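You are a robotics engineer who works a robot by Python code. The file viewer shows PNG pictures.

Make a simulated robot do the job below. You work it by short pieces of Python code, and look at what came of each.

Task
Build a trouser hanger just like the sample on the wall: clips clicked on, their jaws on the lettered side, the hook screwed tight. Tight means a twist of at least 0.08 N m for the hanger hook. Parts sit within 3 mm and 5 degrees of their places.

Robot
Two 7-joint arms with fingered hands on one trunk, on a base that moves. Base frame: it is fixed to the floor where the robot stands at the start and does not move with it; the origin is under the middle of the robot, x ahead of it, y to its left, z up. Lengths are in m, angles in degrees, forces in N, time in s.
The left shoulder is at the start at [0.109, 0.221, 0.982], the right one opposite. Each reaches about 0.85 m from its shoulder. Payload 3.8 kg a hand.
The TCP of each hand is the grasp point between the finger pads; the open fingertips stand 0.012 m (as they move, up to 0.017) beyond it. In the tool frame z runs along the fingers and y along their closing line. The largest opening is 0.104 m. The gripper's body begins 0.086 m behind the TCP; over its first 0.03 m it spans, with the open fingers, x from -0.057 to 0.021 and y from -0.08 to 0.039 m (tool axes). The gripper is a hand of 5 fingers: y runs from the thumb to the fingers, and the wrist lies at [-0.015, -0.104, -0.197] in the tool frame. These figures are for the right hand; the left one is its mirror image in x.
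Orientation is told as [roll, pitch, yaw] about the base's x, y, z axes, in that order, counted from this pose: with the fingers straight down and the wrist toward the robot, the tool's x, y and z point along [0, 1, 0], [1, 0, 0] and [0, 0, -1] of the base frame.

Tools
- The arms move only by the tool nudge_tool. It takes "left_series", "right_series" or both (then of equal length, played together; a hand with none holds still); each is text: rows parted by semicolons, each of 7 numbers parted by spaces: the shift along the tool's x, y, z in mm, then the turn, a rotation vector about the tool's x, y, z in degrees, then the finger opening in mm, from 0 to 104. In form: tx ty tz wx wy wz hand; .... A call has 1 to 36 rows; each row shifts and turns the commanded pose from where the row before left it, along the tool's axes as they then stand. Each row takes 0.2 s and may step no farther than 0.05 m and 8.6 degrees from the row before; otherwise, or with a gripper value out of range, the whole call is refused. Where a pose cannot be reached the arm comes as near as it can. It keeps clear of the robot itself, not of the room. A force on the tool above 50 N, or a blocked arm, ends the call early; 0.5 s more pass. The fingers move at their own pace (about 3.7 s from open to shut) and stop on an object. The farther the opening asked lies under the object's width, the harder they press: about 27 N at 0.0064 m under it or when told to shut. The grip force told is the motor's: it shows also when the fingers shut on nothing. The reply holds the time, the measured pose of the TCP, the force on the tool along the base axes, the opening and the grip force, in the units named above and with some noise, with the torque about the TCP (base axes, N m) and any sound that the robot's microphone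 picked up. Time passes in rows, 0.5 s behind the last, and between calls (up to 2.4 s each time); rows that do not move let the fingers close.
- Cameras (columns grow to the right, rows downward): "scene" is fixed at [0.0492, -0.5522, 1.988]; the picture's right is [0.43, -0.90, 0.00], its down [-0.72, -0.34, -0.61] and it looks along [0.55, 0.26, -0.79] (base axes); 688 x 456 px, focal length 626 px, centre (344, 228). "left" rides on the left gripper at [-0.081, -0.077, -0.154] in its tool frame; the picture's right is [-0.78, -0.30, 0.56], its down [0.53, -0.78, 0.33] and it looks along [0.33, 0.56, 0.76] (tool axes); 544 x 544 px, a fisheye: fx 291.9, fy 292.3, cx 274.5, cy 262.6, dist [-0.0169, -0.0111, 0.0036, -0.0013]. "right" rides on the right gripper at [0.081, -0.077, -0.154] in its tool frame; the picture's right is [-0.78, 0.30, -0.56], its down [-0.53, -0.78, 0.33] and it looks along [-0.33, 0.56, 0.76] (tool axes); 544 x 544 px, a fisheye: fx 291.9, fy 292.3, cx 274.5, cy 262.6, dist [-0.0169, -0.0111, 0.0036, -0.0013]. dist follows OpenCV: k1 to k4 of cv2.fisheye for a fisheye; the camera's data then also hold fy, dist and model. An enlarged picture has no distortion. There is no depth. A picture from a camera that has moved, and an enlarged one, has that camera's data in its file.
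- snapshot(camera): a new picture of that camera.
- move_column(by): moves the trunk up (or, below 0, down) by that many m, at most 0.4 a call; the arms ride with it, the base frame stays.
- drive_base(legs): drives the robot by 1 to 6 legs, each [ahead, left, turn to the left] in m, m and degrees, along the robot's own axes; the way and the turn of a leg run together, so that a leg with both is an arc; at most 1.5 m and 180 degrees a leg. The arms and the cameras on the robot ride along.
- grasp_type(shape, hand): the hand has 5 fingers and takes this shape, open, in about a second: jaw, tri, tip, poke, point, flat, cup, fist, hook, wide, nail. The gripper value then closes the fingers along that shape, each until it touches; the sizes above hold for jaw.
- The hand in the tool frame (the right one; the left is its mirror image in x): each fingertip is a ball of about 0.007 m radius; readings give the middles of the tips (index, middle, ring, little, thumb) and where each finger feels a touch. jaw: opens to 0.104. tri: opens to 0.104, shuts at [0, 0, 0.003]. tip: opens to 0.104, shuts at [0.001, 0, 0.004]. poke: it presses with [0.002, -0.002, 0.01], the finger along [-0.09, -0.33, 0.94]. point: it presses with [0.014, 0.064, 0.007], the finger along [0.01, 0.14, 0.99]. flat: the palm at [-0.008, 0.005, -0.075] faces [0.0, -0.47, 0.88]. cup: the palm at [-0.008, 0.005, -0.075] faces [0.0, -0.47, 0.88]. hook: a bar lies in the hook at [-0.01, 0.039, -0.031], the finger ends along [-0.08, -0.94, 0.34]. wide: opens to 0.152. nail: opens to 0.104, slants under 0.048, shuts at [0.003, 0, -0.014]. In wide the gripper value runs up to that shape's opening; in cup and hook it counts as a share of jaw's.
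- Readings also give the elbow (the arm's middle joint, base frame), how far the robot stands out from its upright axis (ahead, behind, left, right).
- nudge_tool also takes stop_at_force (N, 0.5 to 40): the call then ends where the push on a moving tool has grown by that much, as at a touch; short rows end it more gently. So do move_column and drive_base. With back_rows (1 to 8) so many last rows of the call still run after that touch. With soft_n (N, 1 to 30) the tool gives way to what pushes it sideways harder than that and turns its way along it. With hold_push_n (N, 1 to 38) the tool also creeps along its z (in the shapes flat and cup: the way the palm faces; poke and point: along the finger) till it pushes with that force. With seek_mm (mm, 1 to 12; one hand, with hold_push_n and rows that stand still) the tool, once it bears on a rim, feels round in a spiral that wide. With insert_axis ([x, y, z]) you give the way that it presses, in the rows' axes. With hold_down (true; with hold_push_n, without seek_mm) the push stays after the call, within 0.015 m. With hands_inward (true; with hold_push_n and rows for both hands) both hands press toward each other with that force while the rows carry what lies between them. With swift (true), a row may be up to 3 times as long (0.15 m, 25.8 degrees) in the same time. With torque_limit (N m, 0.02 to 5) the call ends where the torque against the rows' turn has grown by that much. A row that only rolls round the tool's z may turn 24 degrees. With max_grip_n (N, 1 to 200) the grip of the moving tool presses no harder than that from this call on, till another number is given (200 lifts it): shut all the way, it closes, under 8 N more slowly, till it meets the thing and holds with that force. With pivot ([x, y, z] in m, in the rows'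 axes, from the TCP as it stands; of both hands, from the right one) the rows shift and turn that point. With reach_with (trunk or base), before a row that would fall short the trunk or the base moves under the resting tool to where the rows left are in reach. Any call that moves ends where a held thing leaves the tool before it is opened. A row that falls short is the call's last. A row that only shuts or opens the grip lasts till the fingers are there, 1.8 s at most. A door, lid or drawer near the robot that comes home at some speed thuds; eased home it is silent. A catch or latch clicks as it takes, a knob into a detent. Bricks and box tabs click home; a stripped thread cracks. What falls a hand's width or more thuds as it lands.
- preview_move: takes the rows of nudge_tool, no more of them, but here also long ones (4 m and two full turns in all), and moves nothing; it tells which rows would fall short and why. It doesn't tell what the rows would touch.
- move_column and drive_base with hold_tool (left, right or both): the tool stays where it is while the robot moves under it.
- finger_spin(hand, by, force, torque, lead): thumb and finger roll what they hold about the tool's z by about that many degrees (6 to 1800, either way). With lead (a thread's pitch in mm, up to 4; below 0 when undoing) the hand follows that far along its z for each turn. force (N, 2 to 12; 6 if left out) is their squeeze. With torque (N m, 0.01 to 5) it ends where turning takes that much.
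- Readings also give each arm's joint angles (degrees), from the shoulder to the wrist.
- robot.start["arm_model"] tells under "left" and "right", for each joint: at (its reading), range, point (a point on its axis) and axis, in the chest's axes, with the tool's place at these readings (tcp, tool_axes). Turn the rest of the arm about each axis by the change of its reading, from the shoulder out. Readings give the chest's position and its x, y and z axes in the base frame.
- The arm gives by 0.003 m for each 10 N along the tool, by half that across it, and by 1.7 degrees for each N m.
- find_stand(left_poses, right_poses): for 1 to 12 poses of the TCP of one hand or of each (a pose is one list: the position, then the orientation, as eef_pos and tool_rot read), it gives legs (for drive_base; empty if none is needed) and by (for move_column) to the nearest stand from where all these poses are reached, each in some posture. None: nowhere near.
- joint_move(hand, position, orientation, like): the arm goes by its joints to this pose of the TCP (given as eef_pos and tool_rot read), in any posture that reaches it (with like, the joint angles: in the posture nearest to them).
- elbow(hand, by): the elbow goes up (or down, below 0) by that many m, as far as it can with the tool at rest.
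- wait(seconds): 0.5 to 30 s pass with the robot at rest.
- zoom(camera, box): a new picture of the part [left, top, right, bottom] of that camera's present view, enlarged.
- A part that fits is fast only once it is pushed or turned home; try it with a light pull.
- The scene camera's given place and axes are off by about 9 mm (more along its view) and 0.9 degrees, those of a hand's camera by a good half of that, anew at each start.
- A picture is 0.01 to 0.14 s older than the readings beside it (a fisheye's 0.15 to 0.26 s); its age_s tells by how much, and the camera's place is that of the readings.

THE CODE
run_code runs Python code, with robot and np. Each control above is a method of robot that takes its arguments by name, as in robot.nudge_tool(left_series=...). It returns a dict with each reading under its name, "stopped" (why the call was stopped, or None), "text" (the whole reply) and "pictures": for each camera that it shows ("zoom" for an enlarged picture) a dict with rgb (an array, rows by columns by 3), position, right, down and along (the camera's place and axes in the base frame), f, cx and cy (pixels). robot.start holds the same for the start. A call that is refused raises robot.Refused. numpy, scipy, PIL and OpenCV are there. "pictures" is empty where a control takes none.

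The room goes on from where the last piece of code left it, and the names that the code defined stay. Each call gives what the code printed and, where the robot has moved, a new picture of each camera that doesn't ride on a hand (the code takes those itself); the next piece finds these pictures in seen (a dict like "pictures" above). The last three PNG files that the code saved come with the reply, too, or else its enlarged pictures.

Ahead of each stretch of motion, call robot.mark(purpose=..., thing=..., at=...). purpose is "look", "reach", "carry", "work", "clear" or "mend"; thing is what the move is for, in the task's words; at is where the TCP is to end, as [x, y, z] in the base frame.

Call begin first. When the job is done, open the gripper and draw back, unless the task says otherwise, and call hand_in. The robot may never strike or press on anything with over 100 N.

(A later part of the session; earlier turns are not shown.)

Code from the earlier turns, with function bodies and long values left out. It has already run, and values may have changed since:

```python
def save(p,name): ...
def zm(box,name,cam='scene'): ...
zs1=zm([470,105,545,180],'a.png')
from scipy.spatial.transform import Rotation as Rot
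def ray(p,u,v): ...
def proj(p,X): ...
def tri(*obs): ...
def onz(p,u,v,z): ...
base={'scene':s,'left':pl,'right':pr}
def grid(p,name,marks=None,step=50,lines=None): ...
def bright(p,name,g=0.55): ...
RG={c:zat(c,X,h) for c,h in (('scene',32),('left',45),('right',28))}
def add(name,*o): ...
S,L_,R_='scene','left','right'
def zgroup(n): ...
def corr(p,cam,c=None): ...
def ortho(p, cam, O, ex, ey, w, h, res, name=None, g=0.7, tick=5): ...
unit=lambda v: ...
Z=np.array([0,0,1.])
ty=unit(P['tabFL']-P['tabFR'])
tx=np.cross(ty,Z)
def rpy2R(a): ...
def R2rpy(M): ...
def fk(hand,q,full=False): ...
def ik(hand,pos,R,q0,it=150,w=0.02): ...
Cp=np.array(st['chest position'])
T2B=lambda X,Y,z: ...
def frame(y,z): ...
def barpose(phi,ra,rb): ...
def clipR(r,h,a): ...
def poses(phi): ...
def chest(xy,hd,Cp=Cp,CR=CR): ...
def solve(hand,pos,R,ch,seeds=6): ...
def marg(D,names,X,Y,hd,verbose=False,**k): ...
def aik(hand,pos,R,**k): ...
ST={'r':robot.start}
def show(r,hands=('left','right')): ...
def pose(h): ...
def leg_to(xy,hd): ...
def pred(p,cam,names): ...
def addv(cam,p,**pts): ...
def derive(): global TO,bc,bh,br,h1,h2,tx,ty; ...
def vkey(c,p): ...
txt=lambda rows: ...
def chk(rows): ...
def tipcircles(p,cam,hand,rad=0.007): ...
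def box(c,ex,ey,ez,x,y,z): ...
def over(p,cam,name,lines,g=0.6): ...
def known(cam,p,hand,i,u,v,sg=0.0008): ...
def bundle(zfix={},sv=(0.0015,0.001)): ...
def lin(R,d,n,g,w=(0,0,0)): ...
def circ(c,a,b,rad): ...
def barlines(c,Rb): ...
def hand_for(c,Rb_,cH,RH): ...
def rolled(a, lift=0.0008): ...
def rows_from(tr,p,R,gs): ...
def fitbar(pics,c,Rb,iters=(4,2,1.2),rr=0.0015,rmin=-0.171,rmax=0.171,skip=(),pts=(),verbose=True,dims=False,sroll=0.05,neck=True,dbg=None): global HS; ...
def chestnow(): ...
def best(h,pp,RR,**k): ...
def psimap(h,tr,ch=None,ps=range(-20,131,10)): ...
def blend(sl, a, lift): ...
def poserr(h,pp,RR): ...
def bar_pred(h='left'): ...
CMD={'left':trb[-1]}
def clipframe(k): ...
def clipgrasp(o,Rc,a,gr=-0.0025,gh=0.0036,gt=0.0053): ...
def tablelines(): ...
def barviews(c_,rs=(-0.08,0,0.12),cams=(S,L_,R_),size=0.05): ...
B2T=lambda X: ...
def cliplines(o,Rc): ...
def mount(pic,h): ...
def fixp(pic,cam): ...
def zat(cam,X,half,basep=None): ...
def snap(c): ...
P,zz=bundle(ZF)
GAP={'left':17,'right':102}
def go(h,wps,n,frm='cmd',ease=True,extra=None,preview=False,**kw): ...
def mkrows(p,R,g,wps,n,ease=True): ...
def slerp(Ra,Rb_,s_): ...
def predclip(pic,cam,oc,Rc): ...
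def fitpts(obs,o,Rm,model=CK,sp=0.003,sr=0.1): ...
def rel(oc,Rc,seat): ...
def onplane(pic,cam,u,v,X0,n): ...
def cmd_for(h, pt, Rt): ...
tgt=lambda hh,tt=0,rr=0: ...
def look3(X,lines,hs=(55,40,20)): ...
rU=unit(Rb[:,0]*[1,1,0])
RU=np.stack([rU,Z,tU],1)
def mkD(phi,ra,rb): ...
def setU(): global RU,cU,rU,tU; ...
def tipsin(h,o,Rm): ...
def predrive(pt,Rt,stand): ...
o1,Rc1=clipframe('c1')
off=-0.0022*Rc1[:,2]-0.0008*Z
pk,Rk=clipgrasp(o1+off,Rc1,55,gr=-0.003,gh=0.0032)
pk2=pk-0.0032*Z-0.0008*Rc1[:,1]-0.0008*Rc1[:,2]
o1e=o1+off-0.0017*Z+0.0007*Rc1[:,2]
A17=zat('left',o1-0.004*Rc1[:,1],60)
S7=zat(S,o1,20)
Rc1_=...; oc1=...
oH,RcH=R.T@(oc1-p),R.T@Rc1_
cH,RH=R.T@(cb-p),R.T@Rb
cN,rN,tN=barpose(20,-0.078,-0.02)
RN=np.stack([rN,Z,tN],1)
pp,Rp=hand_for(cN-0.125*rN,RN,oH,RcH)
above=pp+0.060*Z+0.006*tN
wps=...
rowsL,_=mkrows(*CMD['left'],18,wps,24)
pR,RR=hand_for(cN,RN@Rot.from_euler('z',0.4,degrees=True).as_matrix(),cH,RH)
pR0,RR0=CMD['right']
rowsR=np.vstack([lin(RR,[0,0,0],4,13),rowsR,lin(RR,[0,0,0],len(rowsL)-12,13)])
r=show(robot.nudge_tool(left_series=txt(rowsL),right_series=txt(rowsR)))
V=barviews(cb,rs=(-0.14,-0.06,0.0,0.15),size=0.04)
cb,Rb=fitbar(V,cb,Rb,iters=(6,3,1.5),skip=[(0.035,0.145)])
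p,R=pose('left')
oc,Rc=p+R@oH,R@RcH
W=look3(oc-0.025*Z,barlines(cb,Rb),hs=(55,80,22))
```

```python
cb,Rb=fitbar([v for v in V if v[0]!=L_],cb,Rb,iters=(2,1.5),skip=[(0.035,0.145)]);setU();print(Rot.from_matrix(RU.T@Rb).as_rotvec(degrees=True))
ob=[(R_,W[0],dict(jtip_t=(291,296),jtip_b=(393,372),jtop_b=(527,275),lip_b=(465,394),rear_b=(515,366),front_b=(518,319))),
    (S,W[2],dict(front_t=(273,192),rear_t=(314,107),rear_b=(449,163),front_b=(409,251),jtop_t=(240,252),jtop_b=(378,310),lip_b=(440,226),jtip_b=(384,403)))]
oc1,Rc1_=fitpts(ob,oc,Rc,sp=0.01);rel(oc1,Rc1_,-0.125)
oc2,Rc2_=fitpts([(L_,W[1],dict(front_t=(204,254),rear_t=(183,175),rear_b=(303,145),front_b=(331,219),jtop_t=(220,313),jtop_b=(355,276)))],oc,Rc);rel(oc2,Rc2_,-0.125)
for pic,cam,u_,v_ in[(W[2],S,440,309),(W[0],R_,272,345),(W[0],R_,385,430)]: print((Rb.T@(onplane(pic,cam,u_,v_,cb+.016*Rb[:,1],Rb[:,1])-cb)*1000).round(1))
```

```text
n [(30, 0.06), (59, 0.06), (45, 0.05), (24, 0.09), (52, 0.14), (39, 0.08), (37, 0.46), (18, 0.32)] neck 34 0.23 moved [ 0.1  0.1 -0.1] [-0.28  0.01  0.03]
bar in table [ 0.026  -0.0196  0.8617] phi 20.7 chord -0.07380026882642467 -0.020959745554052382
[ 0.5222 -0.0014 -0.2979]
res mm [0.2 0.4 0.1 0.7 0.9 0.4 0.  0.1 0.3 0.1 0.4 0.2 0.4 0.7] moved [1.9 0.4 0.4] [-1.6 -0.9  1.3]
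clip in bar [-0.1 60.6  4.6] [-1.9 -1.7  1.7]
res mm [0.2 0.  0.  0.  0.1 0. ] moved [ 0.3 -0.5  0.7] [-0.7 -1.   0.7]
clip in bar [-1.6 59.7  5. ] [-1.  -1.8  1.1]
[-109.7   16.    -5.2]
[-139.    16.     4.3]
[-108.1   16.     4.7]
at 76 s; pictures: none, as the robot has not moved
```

```python
SEAT=-0.1245
Rc1m=slerp(Rc1_,Rc2_,0.4)
p,R=pose('left');oH,RcH=R.T@(oc1-p),R.T@Rc1m
tgt=lambda hh,tt=0,rr=0:cmd_for('left',*hand_for(cb+Rb@[SEAT+rr,hh,tt],Rb,oH,RcH))
r=go('left',[(0.45,*tgt(0.046,0.0035),18),(1,*tgt(0.027,0.0008),18)],6)
V=barviews(cb,rs=(-0.15,-0.06,0.0,0.15),size=0.04,cams=(S,R_))
cb,Rb=fitbar(V,cb,Rb,iters=(2,1.5),skip=[(0.035,0.145),(-0.145,-0.1)]);print(Rot.from_matrix(RU.T@Rb).as_rotvec(degrees=True))
p,R=pose('left');oc,Rc=p+R@oH,R@RcH;rel(oc,Rc,SEAT)
W=look3(oc-0.015*Z-0.005*rU,[],hs=(55,60,20))
for w,c in zip(W,(R_,L_,S)): predclip(w,c,oc,Rc)
```

```text
max step 7.1 mm 1.3 deg
stopped: None clock 77.3 {'left_touch': [[-0.0091, 0.0165, 0.0046], [0.009, 0.0149, 0.0029], None, None, [-0.0005, -0.0141, 0.0018]], 'right_touch': [[0.007, 0.012, 0.0042], [-0.0109, 0.0109, 0.0027], [-0.0272, 0.0088, -0.0012], None, [-0.0002, -0.0121, 0.003]], "left joints allow a turn about the tool's z of": [20.0, -40.0]}
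left [0.54, -0.4138, 0.8935] [-35.0, -4.2, 1.7] F [0.1, 0.8, 0.0] M [-0.02, 0.01, 0.01] gap 0.0242 g 18.5 q [128.5, 32.7, -91.6, 137.3, 54.2, -92.1, 144.8]
err mm [-0.1 -1.   1.5] deg [-0.19 -0.13 -0.13]
n [(17, 0.1), (49, 0.05), (44, 0.05), (24, 0.12), (33, 0.25), (30, 0.1), (36, 0.19), (18, 0.19)] neck 31 0.06 moved [-0.1 -0.1  0. ] [ 0.34 -0.02 -0.08]
[ 0.8602 -0.0179 -0.3782]
clip in bar [ 2.1 28.2 -0.3] [-0.4  0.1  0.2]
{'front_t': [391.0, 402.0], 'rear_t': [394.0, 431.0], 'lip_t': [358.0, 448.0], 'jtip_t': [284.0, 436.0], 'jtip_b': [348.0, 482.0], 'jtop_t': [391.0, 375.0], 'jtop_b': [441.0, 417.0], 'lip_b': [405.0, 484.0], 'ftip_t': [288.0, 445.0], 'in_r': [388.0, 430.0], 'in_f': [385.0, 409.0], 'rear_b': [437.0, 465.0], 'front_b': [438.0, 440.0]}
{'front_t': [203.0, 275.0], 'rear_t': [174.0, 168.0], 'lip_t': [187.0, 246.0], 'jtip_t': [230.0, 439.0], 'jtip_b': [374.0, 397.0], 'jtop_t': [227.0, 359.0], 'jtop_b': [414.0, 306.0], 'lip_b': [339.0, 206.0], 'ftip_t': [223.0, 414.0], 'in_r': [180.0, 198.0], 'in_f': [201.0, 272.0], 'rear_b': [341.0, 125.0], 'front_b': [381.0, 228.0]}
{'front_t': [284.0, 226.0], 'rear_t': [325.0, 131.0], 'lip_t': [317.0, 192.0], 'jtip_t': [260.0, 374.0], 'jtip_b': [403.0, 434.0], 'jtop_t': [253.0, 293.0], 'jtop_b': [402.0, 355.0], 'lip_b': [462.0, 251.0], 'ftip_t': [270.0, 351.0], 'in_r': [317.0, 156.0], 'in_f': [289.0, 222.0], 'rear_b': [472.0, 192.0], 'front_b': [432.0, 287.0]}
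at 77 s; pictures: scene, a.png, b.png, c.png
```

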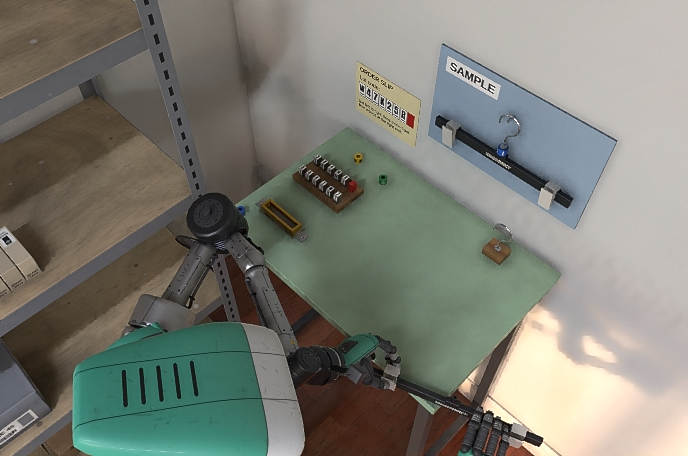

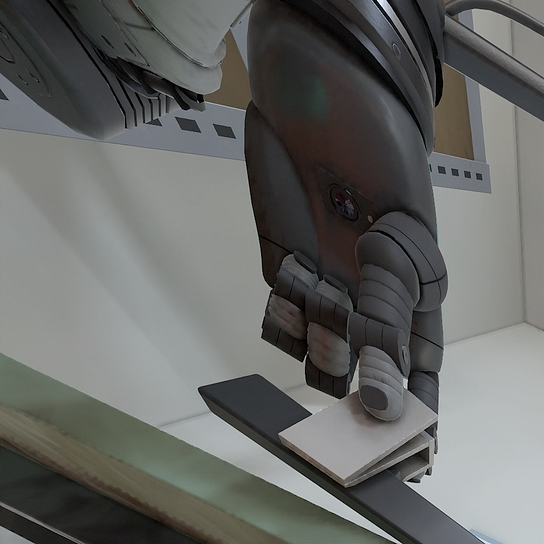

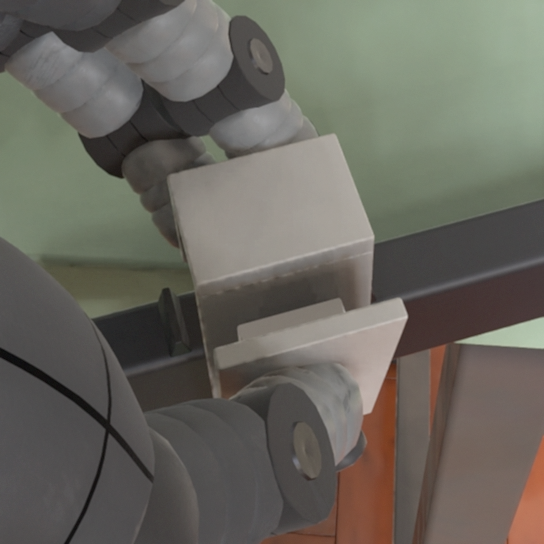

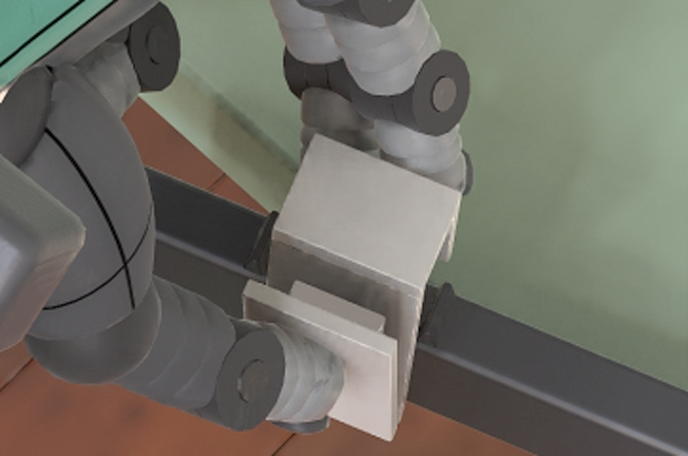

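```python
ob=[(R_,W[0],dict(jtip_t=(278,433),jtip_b=(344,481),jtop_b=(438,416),lip_b=(402,482),rear_b=(434,464),front_b=(435,438))),
    (S,W[2],dict(front_t=(273,229),rear_t=(315,134),rear_b=(462,194),front_b=(421,289),jtop_t=(242,296),jtop_b=(391,357),jtip_b=(392,441)))]
oc1,Rc1_=fitpts(ob,oc,Rc,sp=0.01);rel(oc1,Rc1_,-0.125)
for pic,cam,u_,v_ in[(W[2],S,449,283),(W[2],S,275,211),(W[2],S,254,259),(W[2],S,429,333)]: print((Rb.T@(onplane(pic,cam,u_,v_,cb+.016*Rb[:,1],Rb[:,1])-cb)*1000).round(1))
oc2,Rc2_=fitpts([(L_,W[1],dict(front_t=(195,285),rear_t=(168,176),rear_b=(335,134),front_b=(374,237),jtop_t=(217,368),jtop_b=(408,316)))],oc1,Rc1_,sp=0.002)
for u_,v_ in[(167,289),(180,343)]: print('left cam rib rel. clip',[(Rb.T@(onplane(W[1],L_,u_,v_,oc2-hh*Rb[:,1],Rb[:,1])-oc2)*1000).round(1) for hh in(.012,.0135)])
```

```text
res mm [0.1 0.6 0.6 0.1 0.3 0.4 0.2 0.1 0.1 0.2 0.3 0.3 0.6] moved [-1.3 -1.   0.8] [-0.4  0.1  0.3]
clip in bar [ 1.3 27.2  0.5] [-0.8  0.2  0.5]
[-109.7   16.    -5.2]
[-141.1   16.    -5.2]
[-141.1   16.     4.2]
[-109.6   16.     4.4]
res mm [0.1 0.1 0.1 0.  0.1 0.2] moved [0.1 0.5 0.2] [-0.  -0.5 -0.1]
left cam rib rel. clip [array([-16.4, -12. ,  -5.8]), array([-16.4, -13.5,  -6.6])]
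left cam rib rel. clip [array([-16.5, -12. ,   3.8]), array([-16.5, -13.5,   3.2])]
at 77 s; pictures: none, as the robot has not moved
```

```python
pc,Rn=CMD['left'];dn=-Z
p1=pc+Rb@[-0.0012,0,-0.0005]-0.004*Z
robot.mark(purpose='work',thing='second clip',at=(p1+0.024*dn).round(4).tolist())
p_before=pose('left')[0]
r=go('left',[(0.18,p1,Rn,17),(1,p1+0.021*dn,Rn,17)],10,ease=False,extra=lin(Rn,0.011*dn,10,17),stop_at_force=14)
if not r['stopped']: CMD['left']=(p1+0.032*dn,Rn)
print(Rb.T@(pose('left')[0]-p_before)*1000,r['right_contact_force'],r['right_eef_pos'],r.get('heard'))
W=look3(cb+SEAT*Rb[:,0]+0.005*rU,[],hs=(42,60,20))
```

```text
max step 2.8 mm 0.0 deg
stopped: stopped in row 20 (left hand): the force on the tool changed by as much as was asked; the commanded pose now lies on the row's line, as far along as the tool got clock 82.1 {'left_touch': [[-0.0103, 0.0144, 0.0034], [0.0098, 0.0147, 0.003], None, None, [-0.0011, -0.0143, 0.0022]], 'right_touch': [[0.0067, 0.0117, 0.0045], [-0.011, 0.0107, 0.0034], [-0.0273, 0.0098, 0.0001], None, [0.0003, -0.0121, 0.0021]], "left joints allow a turn about the tool's z of": [20.0, -40.0], 'heard': 'snap', 'stopped in row 20 (left hand)': "the force on the tool changed by as much as was asked; the commanded pose now lies on the row's line, as far along as the tool got"}
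left [0.5404, -0.4125, 0.8643] [-35.2, -4.7, 1.8] F [0.4, 0.4, 2.1] M [0.03, 0.02, -0.03] gap 0.0231 g 26.9 q [125.3, 32.4, -95.1, 138.5, 48.1, -92.2, 146.7]
err mm [-0.2 -0.9 -2.8] deg [-0.37 -0.64 -0.04]
[ -1.1002 -29.2109   0.0165] [0.1, -0.8, 1.3] [0.5489, -0.5981, 0.8631] snap
at 82 s; pictures: scene, a.png, b.png, c.png
```

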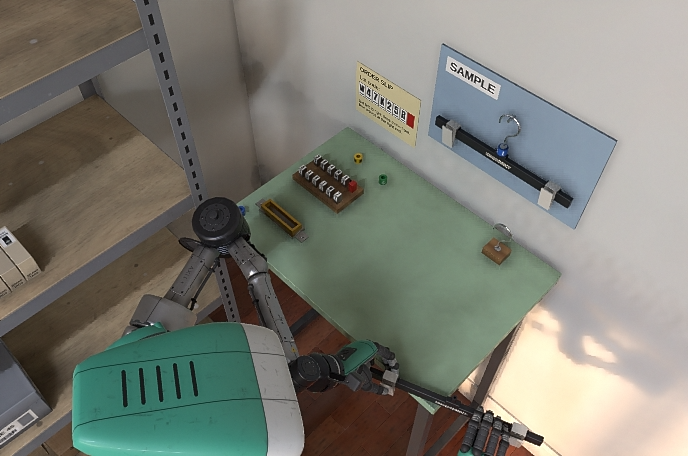

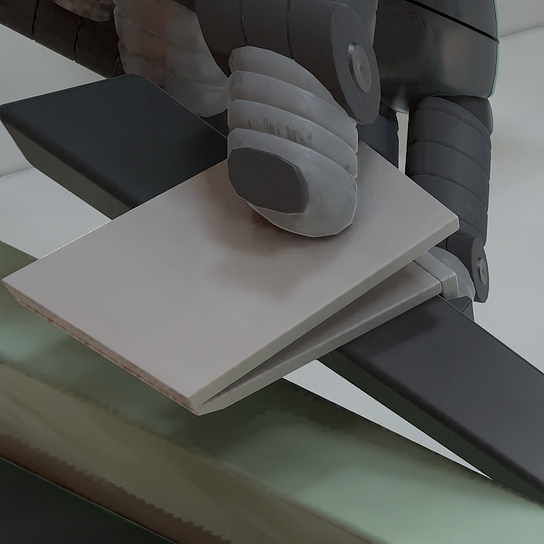

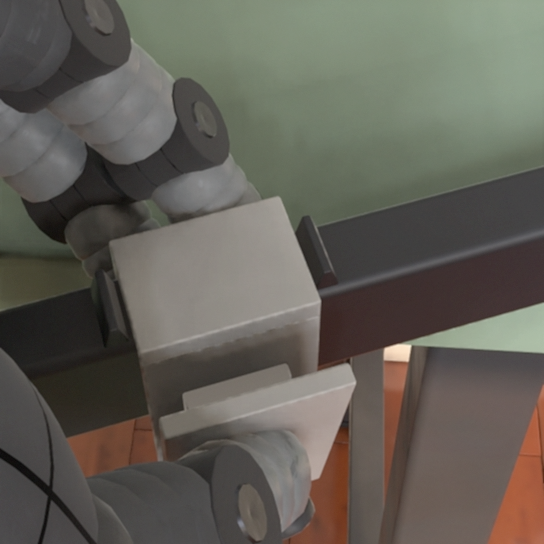

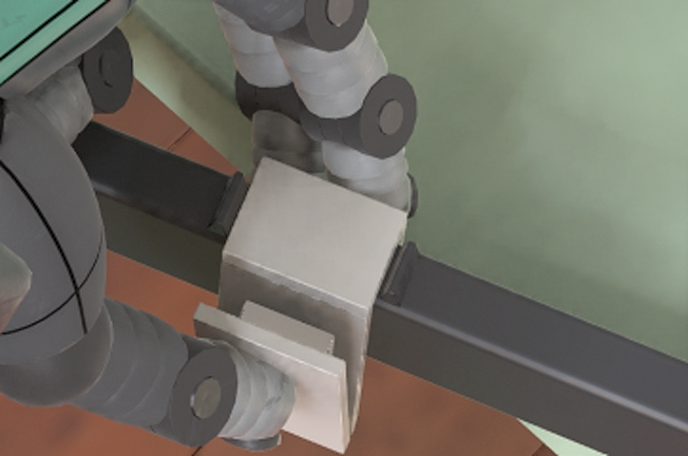

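```python
pc,Rn=CMD['left'];pRest=pc+0.001*Z
r=go('left',[(1,pc+0.009*Z,Rn,17)],3)
print(r['right_contact_force'],r['right_eef_pos'])
W=look3(cb+SEAT*Rb[:,0]+0.005*rU,barlines(cb,Rb),hs=(42,60,20))
```

```text
max step 3.7 mm 0.0 deg
stopped: None clock 83.2 {'left_touch': [[-0.0081, 0.0158, 0.0029], [0.0077, 0.0138, 0.0042], [0.0303, 0.0054, -0.038], None, [0.0002, -0.0156, 0.0012]], 'right_touch': [[0.0057, 0.0127, 0.0036], [-0.0106, 0.0106, 0.0037], [-0.0269, 0.0093, -0.0006], None, [0.0003, -0.0121, 0.0034]], "left joints allow a turn about the tool's z of": [20.0, -40.0]}
left [0.5405, -0.4124, 0.872] [-34.7, -4.1, 1.8] F [-0.4, 0.6, -0.9] M [0.04, 0.06, 0.0] gap 0.0233 g 18.1 q [125.7, 32.6, -93.4, 138.0, 50.5, -92.4, 145.5]
err mm [ 0.1  0.1 -1.3] deg [0.48 0.62 0.04]
[-0.2, -0.3, -0.1] [0.5491, -0.5983, 0.8631]
at 83 s; pictures: scene, a.png, b.png, c.png
```

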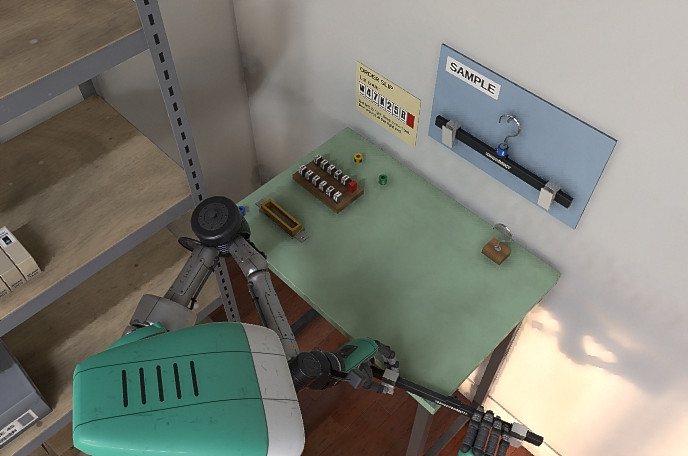

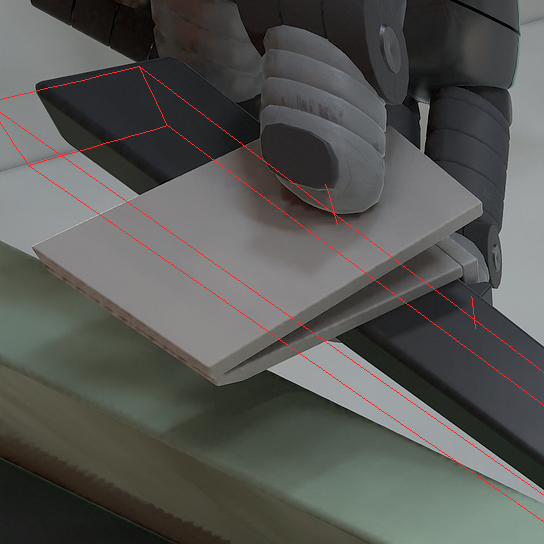

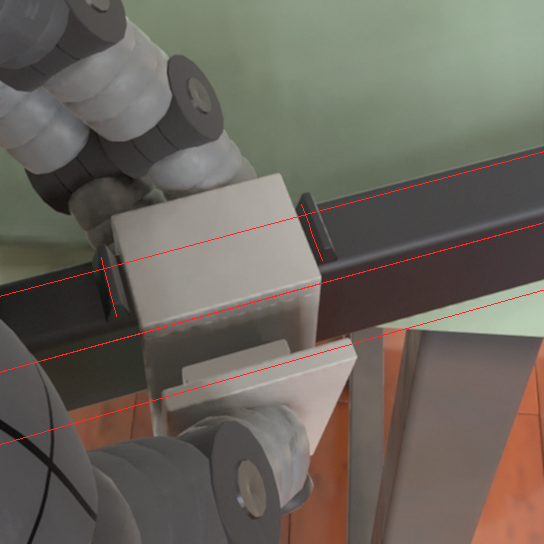

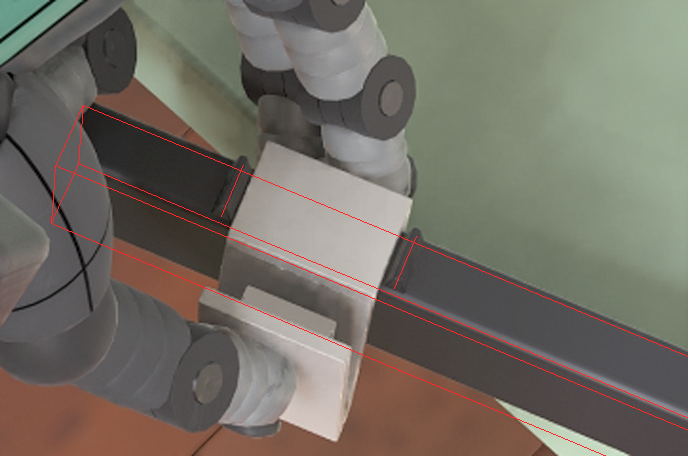

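```python
def xyline(pic,cam,u,v):
    o,d=ray(corr(pic,cam),u,v);return o[:2],unit(d[:2])
def cross2(*ls):
    A=sum(np.eye(2)-np.outer(d,d) for o,d in ls);b=sum((np.eye(2)-np.outer(d,d))@o for o,d in ls);return np.r_[np.linalg.solve(A,b),0]
print('post right edge',B2T(cross2(xyline(RG[S],S,122,290),xyline(RG[R_],R_,120,240),xyline(RG[L_],L_,110,490))))
print('post left edge',B2T(cross2(xyline(RG[S],S,22,290),xyline(RG[R_],R_,14,240),xyline(RG[L_],L_,0,535))))
ringc=P['blue']-0.008*Z;print(B2T(ringc))
cp,cr=chestnow()
for yw,rl in((0,0),(10,10),(25,8),(40,5)):
    Rr=rpy2R([rl,0,yw]);pg=ringc+0.004*Z
    print(yw,rl,'hand edge',[B2T(pg+Rr@v).round(3).tolist() for v in([0.058,0.03,-0.06],[0.058,-0.04,-0.11],[0.06,-0.1,-0.19])])
    for a in range(0,161,20):
        x=aik('left',cr.T@(pg-cp),cr.T@Rr,psis=np.radians([a]));print('   ',a,round(x[0]),x[1].round(0),B2T(cp+cr@x[2]).round(2))
```

```text
post right edge [-0.006   0.6672  0.    ]
post left edge [-0.0415  0.6697  0.    ]
[0.0464 0.6282 0.8587]
0 0 hand edge [[0.055, 0.693, 0.923], [-0.011, 0.669, 0.973], [-0.068, 0.651, 1.053]]
    0 7 [  31.   49.   35.  116.   40. -108.   17.] [-0.27  0.61  0.81]
    20 19 [  11.   63.   42.  116. -125.   96. -152.] [-0.32  0.65  0.86]
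    40 28 [-29.  73.  70. 116.  67. -82.  36.] [-0.35  0.68  0.94]
    60 28 [ 89. 108. -60. 116.  77. -67.  41.] [-0.38  0.68  1.02]
    80 26 [ 57. 121. -39. 116.  88. -51.  43.] [-0.38  0.65  1.1 ]
    100 12 [ 39. 135. -34. 116. 101. -35.  41.] [-0.37  0.61  1.17]
    120 -3 [ 27. 150. -35. 116. 125. -20.  28.] [-0.34  0.55  1.23]
    140 -17 [  15.  164.  -40.  116. -171.  -13.  -26.] [-0.29  0.48  1.25]
    160 -30 [   2.  177.  -47.  116. -118.  -23.  -69.] [-0.24  0.41  1.25]
10 10 hand edge [[0.049, 0.684, 0.932], [-0.007, 0.641, 0.981], [-0.053, 0.601, 1.06]]
    0 -2 [  40.   43.   24.  118.   18. -117.   15.] [-0.23  0.58  0.8 ]
    20 5 [  29.   60.   24.  118.   36. -110.   31.] [-0.28  0.64  0.85]
    40 17 [  4.  75.  38. 118.  51. -98.  43.] [-0.31  0.67  0.92]
    60 26 [ 92. 100. -60. 118.  63. -85.  52.] [-0.34  0.68  1.  ]
    80 26 [ 49. 114. -27. 118.  73. -70.  58.] [-0.35  0.66  1.09]
    100 17 [ 34. 130. -23. 118.  83. -54.  62.] [-0.34  0.62  1.16]
    120 0 [ 25. 147. -26. 118.  95. -38.  62.] [-0.32  0.56  1.22]
    140 -15 [ 15. 162. -31. 118. 114. -22.  54.] [-0.29  0.48  1.25]
    160 -30 [  5. 177. -38. 118. 170. -11.   8.] [-0.25  0.41  1.26]
25 8 hand edge [[0.033, 0.684, 0.93], [-0.012, 0.63, 0.98], [-0.048, 0.581, 1.059]]
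    0 -7 [  45.   41.   20.  116.    8. -122.   25.] [-0.22  0.57  0.8 ]
    20 -2 [  36.   58.   17.  116.   28. -117.   42.] [-0.26  0.63  0.85]
    40 7 [  22.   75.   21.  116.   46. -108.   56.] [-0.29  0.67  0.92]
    60 20 [ 91.  95. -58. 116.  60. -95.  66.] [-0.31  0.68  1.  ]
    80 28 [ 41. 111. -18. 116.  71. -80.  73.] [-0.33  0.66  1.08]
    100 19 [ 30. 128. -17. 116.  82. -65.  77.] [-0.32  0.62  1.16]
    120 2 [ 22. 145. -21. 116.  94. -49.  77.] [-0.31  0.56  1.21]
    140 -14 [ 14. 161. -27. 116. 109. -33.  72.] [-0.28  0.49  1.25]
    160 -29 [  5. 176. -34. 116. 140. -19.  52.] [-0.25  0.41  1.25]
40 5 hand edge [[0.016, 0.681, 0.928], [-0.015, 0.618, 0.977], [-0.041, 0.564, 1.057]]
    0 -12 [  48.   39.   16.  114.   -1. -127.   35.] [-0.2   0.56  0.8 ]
    20 -9 [  42.   56.   11.  114.   22. -124.   54.] [-0.24  0.62  0.85]
    40 0 [  35.   74.    8.  114.   42. -115.   69.] [-0.27  0.66  0.91]
    60 12 [  79.   92.  -46.  114.   58. -103.   80.] [-0.3   0.67  0.99]
    80 26 [  32.  109.   -9.  114. -109.   89.  -93.] [-0.31  0.66  1.07]
    100 21 [ 25. 126. -12. 114.  83. -73.  91.] [-0.31  0.62  1.15]
    120 4 [ 19. 143. -17. 114.  95. -58.  91.] [-0.3   0.56  1.21]
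    140 -12 [ 12. 159. -23. 114. 110. -42.  87.] [-0.27  0.49  1.24]
    160 -28 [  4. 175. -31. 114. 134. -29.  72.] [-0.24  0.41  1.25]
at 83 s; pictures: none, as the robot has not moved
```

```python
E={'R_hold':('right',*pose('right')),'ring':('left',ringc+0.004*Z,rpy2R([8,0,10])),'ringp':('left',cb+0.03*Z,rpy2R([8,0,-50])),
   'hook':('left',P['flange']+0.105*Z,rpy2R([0,0,-20])),'hook10':('left',P['flange']+0.105*Z,rpy2R([0,-10,-20])),'hook20':('left',P['flange']+0.105*Z,rpy2R([0,-20,-20]))}
for yw in(30,15,0,-30,-60,-90,-120,-150,-165): E['s%d'%yw]=('left',cb+0.125*Z,rpy2R([0,0,yw]))
E['lay']=('right',T2B(0.06,0.14,0.867),rpy2R([0,0,-20]))
allN=list(E);res=[]
for X in np.arange(-0.56,-0.36,0.01):
    for Y in np.arange(-0.1,0.13,0.02):
        for hd in(-47,-40,-35,-30,-25,-20):
            res.append((X,Y,hd,*marg(E,allN,X,Y,hd)))
res=np.array(res);print(allN)
for nm,N in(('hook',['R_hold','ring','ringp','hook','s15','s-150','lay']),('hook10',['R_hold','ring','ringp','hook10','s15','s-150','lay'])):
    m=res[:,[3+allN.index(n) for n in N]].min(1);print(nm)
    for i in np.argsort(-m)[:8]: print('   ',res[i,:3].round(2),res[i,3:].round(0).astype(int))
```

```text
['R_hold', 'ring', 'ringp', 'hook', 'hook10', 'hook20', 's30', 's15', 's0', 's-30', 's-60', 's-90', 's-120', 's-150', 's-165', 'lay']
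hook
    [ -0.5   0.1 -47. ] [41 25 19 22 42 46 -2  4 11 19 26 33 36 27 21  4]
    [ -0.5    0.12 -47.  ] [41 23 22 18 42 45 -3  3 11 17 30 35 35 27 23  7]
    [ -0.49   0.04 -40.  ] [33 29 15 17 43 48 -2  4 12 20 25 32 34 26 21  3]
    [ -0.48   0.   -35.  ] [28 31 13 13 41 49 -3  3 12 20 24 31 32 25 19  3]
    [ -0.49   0.06 -40.  ] [32 27 18 15 42 49 -3  3 11 17 27 33 36 27 20  7]
    [ -0.49   0.1  -47.  ] [38 25 17 29 40 45 -3  2 10 16 26 31 36 28 22  5]
    [ -0.48   0.02 -35.  ] [27 30 15 11 41 51 -4  2 10 19 25 32 36 25 20  7]
    [ -0.51   0.1  -47.  ] [43 25 20 10 40 48 -1  6  9 19 29 35 37 26 20  2]
hook10
    [ -0.47  -0.08 -20.  ] [ 20  50  17 -50   7  38   0   7  17  26  29  38  34  22  16   8]
    [ -0.53   0.08 -40.  ] [ 41  31  27 -50   9  38   1   8  14  25  32  39  37  26  19   7]
    [ -0.5   0.  -30. ] [ 27  41  21 -50  15  41  -1   6  15  23  31  36  32  24  18   9]
    [ -0.52   0.08 -40.  ] [ 38  29  25 -50  21  43  -1   6  15  22  34  38  37  26  19   8]
    [ -0.51   0.04 -35.  ] [ 32  35  23 -50  20  43  -1   6  15  22  33  37  35  26  19   8]
    [ -0.47  -0.06 -20.  ] [ 18  48  18 -50   7  38  -2   6  15  25  30  39  33  22  16  12]
    [ -0.48  -0.04 -25.  ] [ 22  47  18 -50  19  43  -1   6  15  23  29  37  32  24  17   9]
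    [ -0.46  -0.08 -20.  ] [ 18  50  15 -50  21  43  -2   5  15  24  27  36  34  23  16   8]
at 83 s; pictures: none, as the robot has not moved
```

```python
yws=list(range(60,-211,-15));print(' '*12,' '.join('%4d'%y for y in yws))
for st_ in[(-0.49,0.04,-35),(-0.48,0.0,-30),(-0.50,0.08,-40)]:
    for dz in(0,0.06):
        print(st_,dz,marg(E,['R_hold','ring','ringp','hook','hook10','hook20','lay'],*st_,Cp=Cp+dz*Z).round(0))
        for pt in(-10,0,12,24):
            F={y:('left',cb+0.115*Z,rpy2R([0,pt,y])) for y in yws}
            print('   pitch %3d'%pt,' '.join('%4d'%m for m in marg(F,yws,*st_,Cp=Cp+dz*Z)))
cp2,cr2=chest(T2B(-0.48,0.0,0),-30)
for a in range(20,100,15):
    x=aik('right',cr2.T@(E['R_hold'][1]-cp2),cr2.T@E['R_hold'][2],psis=np.radians([a]));print(a,round(x[0]),x[1].round(0),B2T(cp2+cr2@x[2]).round(2))
print(ST['r']['right_joint angles'],B2T(np.array(ST['r']['right_elbow'])))
```

```text
60   45   30   15    0  -15  -30  -45  -60  -75  -90 -105 -120 -135 -150 -165 -180 -195 -210
(-0.49, 0.04, -35) 0 [ 28.  31.  20. -50.  34.  51.  10.]
   pitch -10  -18  -14   -9   -2    6   18   20   18   19   22   27   34   38   37   29   20    9   -1  -10
   pitch   0  -10   -6   -1    4   12   15   20   25   27   30   34   38   35   34   28   21   14    6   -1
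   pitch  12    0    3    7   13   12   19   21   22   29   29   32   32   31   27   25   20   16   12    9
   pitch  24   11   10   12   15   16   17   21   22   21   22   23   23   22   22   22   19   17   17   13
(-0.49, 0.04, -35) 0.06 [37. 35. 17. 17. 42. 54. 10.]
   pitch -10  -10   -6   -1    4   14   18   14   12   13   16   22   29   38   42   34   26   15    6   -2
   pitch   0   -1    1    6   12   16   23   22   20   21   24   28   34   40   39   32   28   20   13    7
   pitch  12    9   12   16   15   21   22   25   31   31   34   35   34   34   35   29   27   24   20   16
   pitch  24   16   18   18   18   21   24   23   26   29   31   31   32   30   28   26   26   24   21   20
(-0.48, 0.0, -30) 0 [ 24.  38.  17. -50.  32.  50.  10.]
   pitch -10  -17  -14   -9   -2    7   19   17   16   17   21   27   34   37   35   27   19    7   -2  -10
   pitch   0  -10   -6   -1    4   13   15   21   25   26   29   33   37   33   31   26   19   13    5   -1
   pitch  12    0    3    7   13   13   20   21   24   30   28   32   32   30   25   24   21   17   13    8
   pitch  24   12   11   11   15   17   16   20   23   23   23   23   23   23   24   21   18   18   16   12
(-0.48, 0.0, -30) 0.06 [33. 39. 14. 11. 40. 55. 10.]
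   pitch -10  -10   -6   -1    5   15   16   12   10   12   16   22   29   38   40   32   24   14    5   -2
   pitch   0   -1    1    6   13   17   22   19   19   20   23   28   33   39   38   33   26   20   13    6
   pitch  12    9   12   16   15   22   22   26   29   30   32   35   36   36   33   29   25   22   19   16
   pitch  24   16   18   19   18   21   25   24   25   28   30   31   31   29   27   26   27   23   20   21
(-0.5, 0.08, -40) 0 [ 34.  25.  22. -50.  35.  50.  10.]
   pitch -10  -17  -13   -8   -2    6   16   22   20   20   23   28   35   39   37   31   22   10   -1  -11
   pitch   0   -9   -6   -1    4   12   15   19   25   29   31   35   40   37   31   27   22   15    6   -1
   pitch  12    1    4    8   13   13   17   21   22   27   30   31   29   29   29   23   21   17   13    9
   pitch  24   10   10   13   15   14   17   21   20   21   24   25   25   23   21   22   20   17   17   14
(-0.5, 0.08, -40) 0.06 [43. 30. 19. 19. 43. 53. 10.]
   pitch -10  -10   -6   -1    4   13   17   17   14   15   18   23   30   38   44   37   26   16    6   -2
   pitch   0   -1    1    6   13   16   21   24   23   23   25   29   35   41   37   33   26   21   13    7
   pitch  12   10   13   15   15   20   22   23   31   31   36   34   36   34   33   30   28   23   19   16
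   pitch  24   17   17   17   18   22   22   23   27   30   30   29   30   30   30   27   24   25   22   19
20 24 [ 12.  10. -26. 120. -10.  19.  11.] [-0.44 -0.27  0.69]
35 24 [ 19.  21. -35. 120.  33.  21. -25.] [-0.41 -0.33  0.7 ]
50 24 [  29.   32.  -45.  120. -121.  -30.  136.] [-0.38 -0.38  0.73]
65 24 [  42.   40.  -60.  120. -105.  -41.  127.] [-0.34 -0.42  0.76]
80 24 [ 59.  45. -78. 120. -95. -54. 124.] [-0.3  -0.45  0.81]
95 24 [ 78.  46. -98. 120. -86. -66. 124.] [-0.26 -0.46  0.86]
[93.2, 75.4, -111.3, 118.2, -98.2, -68.6, 157.0] [-0.3507 -0.3379  0.9364]
at 83 s; pictures: none, as the robot has not moved
```

```python
pc,Rn=CMD['left']
Rring=rpy2R([8,0,12]);pring=ringc+0.0045*Z
pmid=T2B(0.075,0.40,0.96);Rmid=rpy2R([-8,0,3])
wps=[(0.3,pRest+0.05*Z-0.015*rU+0.004*tx,Rn,42),(1,pmid,Rmid,42)]
rows=np.vstack([lin(Rn,pRest-pc,2,17),lin(Rn,[0,0,0],1,40),mkrows(pRest,Rn,42,wps,14)[0]])
print(robot.preview_move(left_series=txt(rows))['text'])
```

```text
every row is in reach
left fingertips at the last pose, as now bent (base frame): [[0.757, -0.168, 0.955], [0.755, -0.153, 0.953], [0.732, -0.128, 1.02], [0.73, -0.116, 1.022], [0.717, -0.163, 0.955]]
at 83 s; pictures: scene
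```

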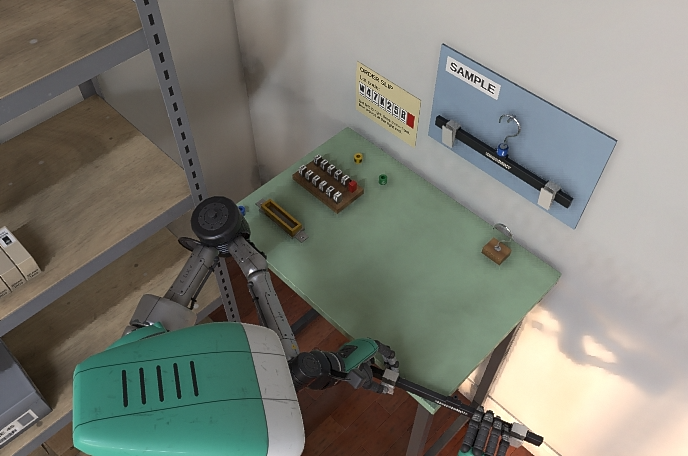

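```python
robot.mark(purpose='clear',thing='second clip',at=pmid.round(4).tolist())
r=show(robot.nudge_tool(left_series=txt(rows)));GAP['left']=42;print(B2T(np.array(r['left_elbow'])))
assert not r['stopped']
STAND3=(T2B(-0.48,0.03,0),-33.0);leg=leg_to(*STAND3);print(leg);pr_before=pose('right');pl_before=pose('left')
robot.mark(purpose='reach',thing='blue size ring',at=pring.round(4).tolist())
r=show(robot.drive_base(legs=[leg],hold_tool='both'));print(r['robot x, y, heading'],STAND3,r['stands out']);poserr('right',*pr_before);poserr('left',*pl_before)
CMD['left']=pose('left');CMD['right']=pose('right');print(B2T(np.array(r['left_elbow'])),B2T(np.array(r['right_elbow'])))
def refit(cams=(S,R_),it=(5,3,1.5),neck=True):
    global cb,Rb
    V=barviews(cb,rs=(-0.15,-0.06,0.0,0.15),size=0.04,cams=cams)
    cb,Rb=fitbar(V,cb,Rb,iters=it,skip=[(0.035,0.145),(-0.145,-0.1)],neck=neck);setU();print(Rot.from_matrix(RU.T@Rb).as_rotvec(degrees=True));return V
V=refit();tipsin('right',cb,Rb)
z=zat(S,cb,62);over(z,S,'a.png',barlines(cb,Rb))
snap(L_);save(base[L_],'b.png')
```

```text
stopped: None clock 87.9 {'right_touch': [[0.0063, 0.0119, 0.0043], [-0.0112, 0.0114, 0.0031], [-0.026, 0.0104, -0.0004], None, [0.0004, -0.0122, 0.0035]], "left joints allow a turn about the tool's z of": [160.0, -120.0]}
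left [0.7364, -0.1613, 0.9581] [-7.6, 0.6, 3.2] F [-0.1, -0.9, -0.1] M [0.01, -0.01, 0.04] gap 0.0418 g 0.0 q [132.3, 73.0, -82.4, 120.4, 75.7, -96.0, 75.8]
right [0.5493, -0.5981, 0.8626] [-77.0, -85.1, 78.4] F [1.2, -1.0, -0.6] M [-0.02, 0.0, 0.0] gap 0.0181 g 21.1 q [93.2, 75.3, -111.4, 118.1, -98.3, -68.6, 156.8]
[-0.2175  0.6417  1.0259]
[0.0365, -0.1488, -6.3]
stopped: None clock 91.7 {'right_touch': [[0.0058, 0.0125, 0.0043], [-0.0107, 0.0107, 0.0032], [-0.0271, 0.0105, -0.0011], None, [0.0004, -0.0119, 0.0031]]}
left [0.7372, -0.1625, 0.958] [-8.1, 0.5, 2.9] F [0.2, 0.1, 0.0] M [0.01, 0.0, -0.02] gap 0.0418 g 0.0 q [136.0, 102.7, -81.0, 116.2, 77.1, -92.9, 47.4]
right [0.5497, -0.5983, 0.8643] [-78.3, -85.0, 79.4] F [1.0, -0.5, -0.8] M [-0.03, 0.0, -0.03] gap 0.018 g 21.7 q [87.4, 45.0, -106.1, 118.7, -84.7, -68.6, 129.6]
[0.0937, -0.3241, -33.0] (array([ 0.0894, -0.3236,  0.    ]), -33.0) [0.561, 0.37, 0.571, 0.474]
err mm [ 0.4 -0.2  1.7] deg [-0.12 -0.09 -0.3 ]
err mm [ 0.8 -1.2 -0.1] deg [-0.49 -0.13 -0.3 ]
[-0.2873  0.5076  0.97  ] [-0.2708 -0.4405  0.8823]
n [(28, 0.23), (47, 0.06), (53, 0.06), (24, 0.14), (24, 0.09), (26, 0.1), (36, 0.18), (19, 0.16)] neck 35 0.09 moved [ 0.9  2.5 -0.9] [ 0.11 -1.11  0.81]
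bar in table [ 0.0271 -0.0201  0.8641] phi 19.5 chord -0.08118066976419057 -0.021347753793654837
[0.9657 0.0035 0.4095]
right tips [[50.8, 15.8, -3.9], [67.0, 16.1, -3.7], [82.4, 16.6, 0.2], [98.6, 17.5, 10.7], [58.3, -16.2, -3.0]]
right touch [[50.0, 11.7, -4.3], [66.6, 11.2, -3.6], [83.0, 12.5, 0.3], None, [57.3, -12.2, -2.5]]
at 92 s; pictures: scene, a.png, b.png
```

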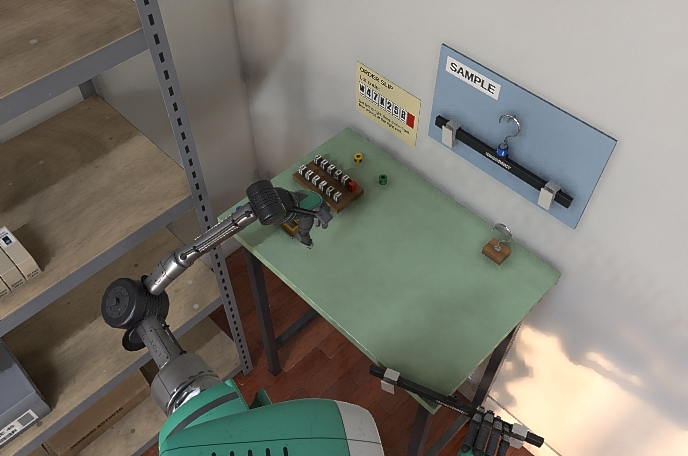

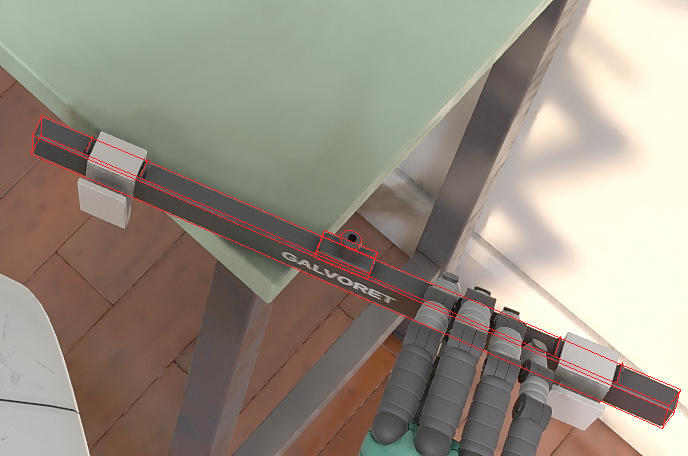

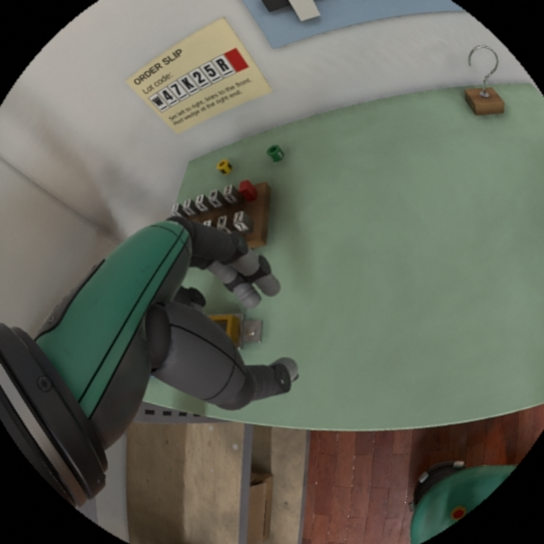

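```python
Rring=rpy2R([9,0,20]);pring=ringc*[1,1,0]+0.8603*Z-Rring@[0,0.0012,0.0035]
r=go('left',[(0.7,pring+0.06*Z-0.035*ty+0.004*tx,slerp(CMD['left'][1],Rring,.95),40),(1,pring+0.028*Z,Rring,40)],12);print(B2T(np.array(r['left_elbow'])))
def ringlines(c,Rm=None):
    a,b,n=(np.eye(3) if Rm is None else Rm.T)
    return [circ(c+0.008*n,a,b,.011),circ(c-0.008*n,a,b,.011),circ(c+0.008*n,a,b,.0055)]
snap(L_);save(base[L_],'a.png');z=zat(L_,ringc+0.01*Z,65);over(z,L_,'b.png',ringlines(ringc)+tipcircles(z,L_,'left'),g=0.9);A18=z
z=zat(S,ringc+0.02*Z,25);over(z,S,'c.png',ringlines(ringc)+tipcircles(z,S,'left'),g=0.9)
```

```text
max step 29.8 mm 3.8 deg
stopped: None clock 94.5 {'right_touch': [[0.0043, 0.0116, 0.0041], [-0.0106, 0.0113, 0.0034], [-0.0259, 0.01, -0.0014], None, [0.0004, -0.0122, 0.003]], "left joints allow a turn about the tool's z of": [100.0, -60.0]}
left [0.7865, 0.0629, 0.8929] [9.2, 0.1, 19.8] F [-0.1, -0.6, -0.3] M [0.0, 0.0, 0.0] gap 0.0406 g 0.1 q [129.1, 110.4, -84.3, 96.6, 57.7, -87.5, 29.6]
err mm [1.  1.3 1.1] deg [ 0.15  0.16 -0.2 ]
[-0.3257  0.5127  0.9632]
at 94 s; pictures: scene, a.png, b.png, c.png
```

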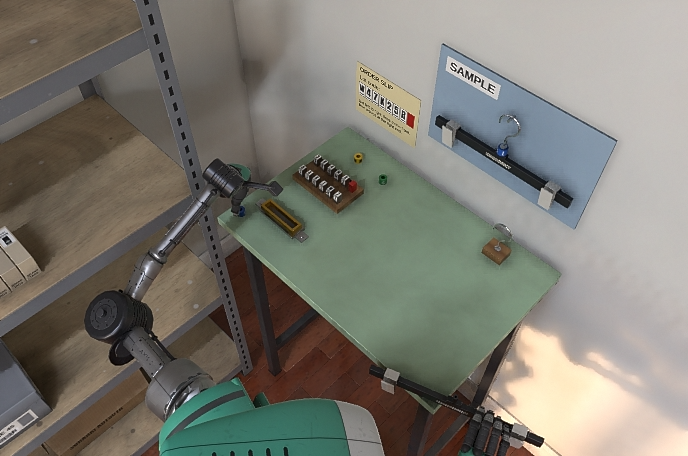

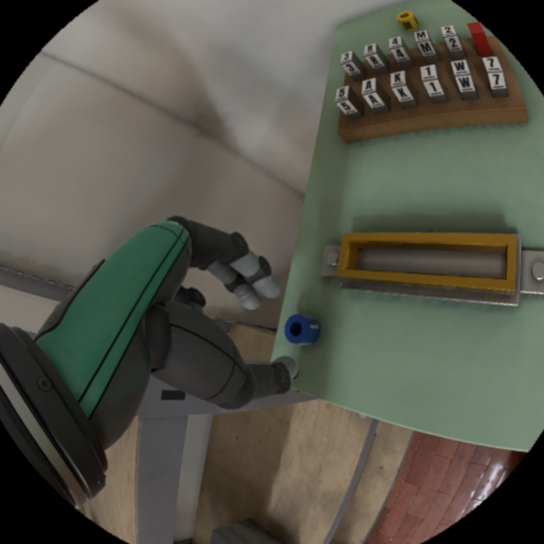

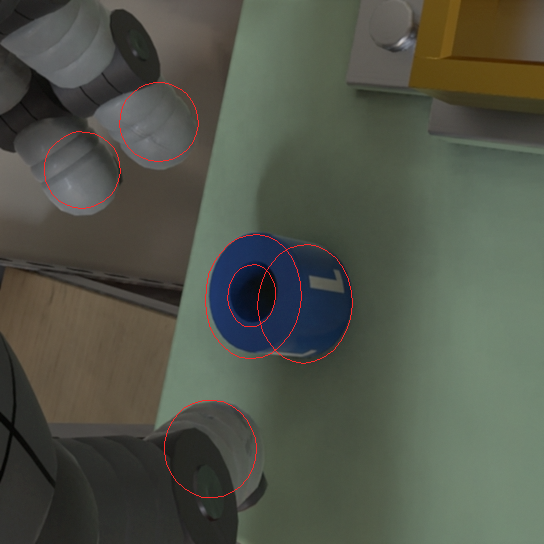

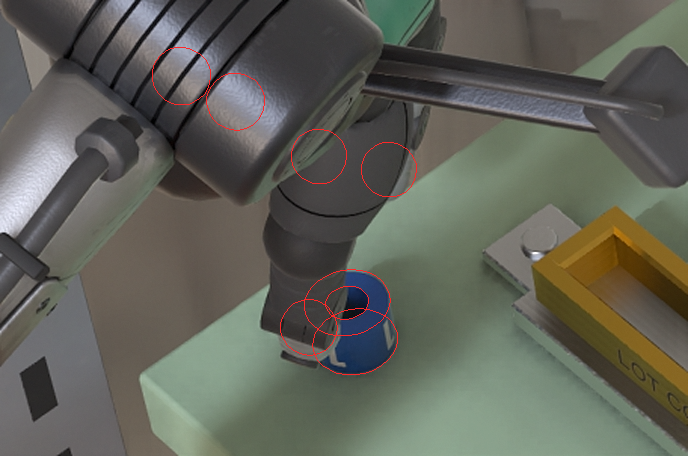

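```python
def oncyl(pic,cam,u,v,c,rad=0.0106):
    o,d=ray(corr(pic,cam),u,v);a=d[:2]@d[:2];b=(o-c)[:2]@d[:2];cc=(o-c)[:2]@(o-c)[:2]-rad**2
    X=o+d*(-b-np.sqrt(max(b*b-a*cc,0)))/a;return np.degrees(np.arctan2(*(X-c)[1::-1])).round(1)
print('L azimuth',oncyl(RG[S],S,303,262,onz(corr(RG[S],S),311,222.5,0.8667)),oncyl(A18,L_,326,280,onz(corr(A18,L_),254,292,0.8667)))
print('sample',oncyl(zs1,S,319,296,onz(corr(zs1,S),321,249,P['samp_flange'][2]))-(180-19.7)+360)
r=go('left',[(1,*cmd_for('left',pring,Rring),36)],5,extra=lin(Rring,[0,0,0],2,15))
tipsin('left',ringc,np.eye(3));print(r['left_fingertips'])
snap(L_);A19=zat(L_,ringc+0.004*Z,55);over(A19,L_,'a.png',ringlines(ringc),g=0.9)
print(proj(corr(A19,L_),ringc+0.008*Z))
```

```text
L azimuth -169.0 -82.6
sample 44.89999999999998
max step 7.4 mm 0.1 deg
stopped: None clock 97.3 {'left_mean force': [-0.17, -0.04, 0.24], 'left_touch': [[-0.0065, 0.0085, 0.0043], [0.0056, 0.0092, 0.0029], None, None, [-0.0004, -0.0089, 0.0032]], 'right_mean force': [-0.23, -0.12, 0.08], 'right_touch': [[0.0058, 0.0113, 0.0044], [-0.0108, 0.0113, 0.0028], [-0.0262, 0.0099, -0.0008], None, [0.0, -0.0126, 0.0029]], "left joints allow a turn about the tool's z of": [110.0, -60.0]}
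left [0.7853, 0.0602, 0.864] [8.9, 0.1, 20.4] F [0.6, 0.0, 0.1] M [-0.02, 0.01, 0.0] gap 0.0153 g 5.1 q [127.5, 112.6, -87.6, 98.6, 57.7, -83.2, 32.8]
err mm [ 0.7 -0.1  1.4] deg [0.02 0.22 0.2 ]
left tips [[13.9, -5.7, -0.5], [7.3, 11.7, 2.6], [-12.2, 8.6, 69.5], [-16.8, 19.5, 76.7], [-15.4, -7.5, 3.6]]
left touch [[8.8, -4.7, 0.1], [5.4, 6.5, 3.3], None, None, [-9.5, -5.3, 2.1]]
[[-0.0092, 0.013, 0.0044], [0.0096, 0.0128, 0.0042], [0.0238, -0.0067, -0.0612], [0.0366, -0.0072, -0.0665], [-0.0002, -0.0152, 0.0017]]
[[226.6965 308.1662]]
at 97 s; pictures: scene, a.png
```

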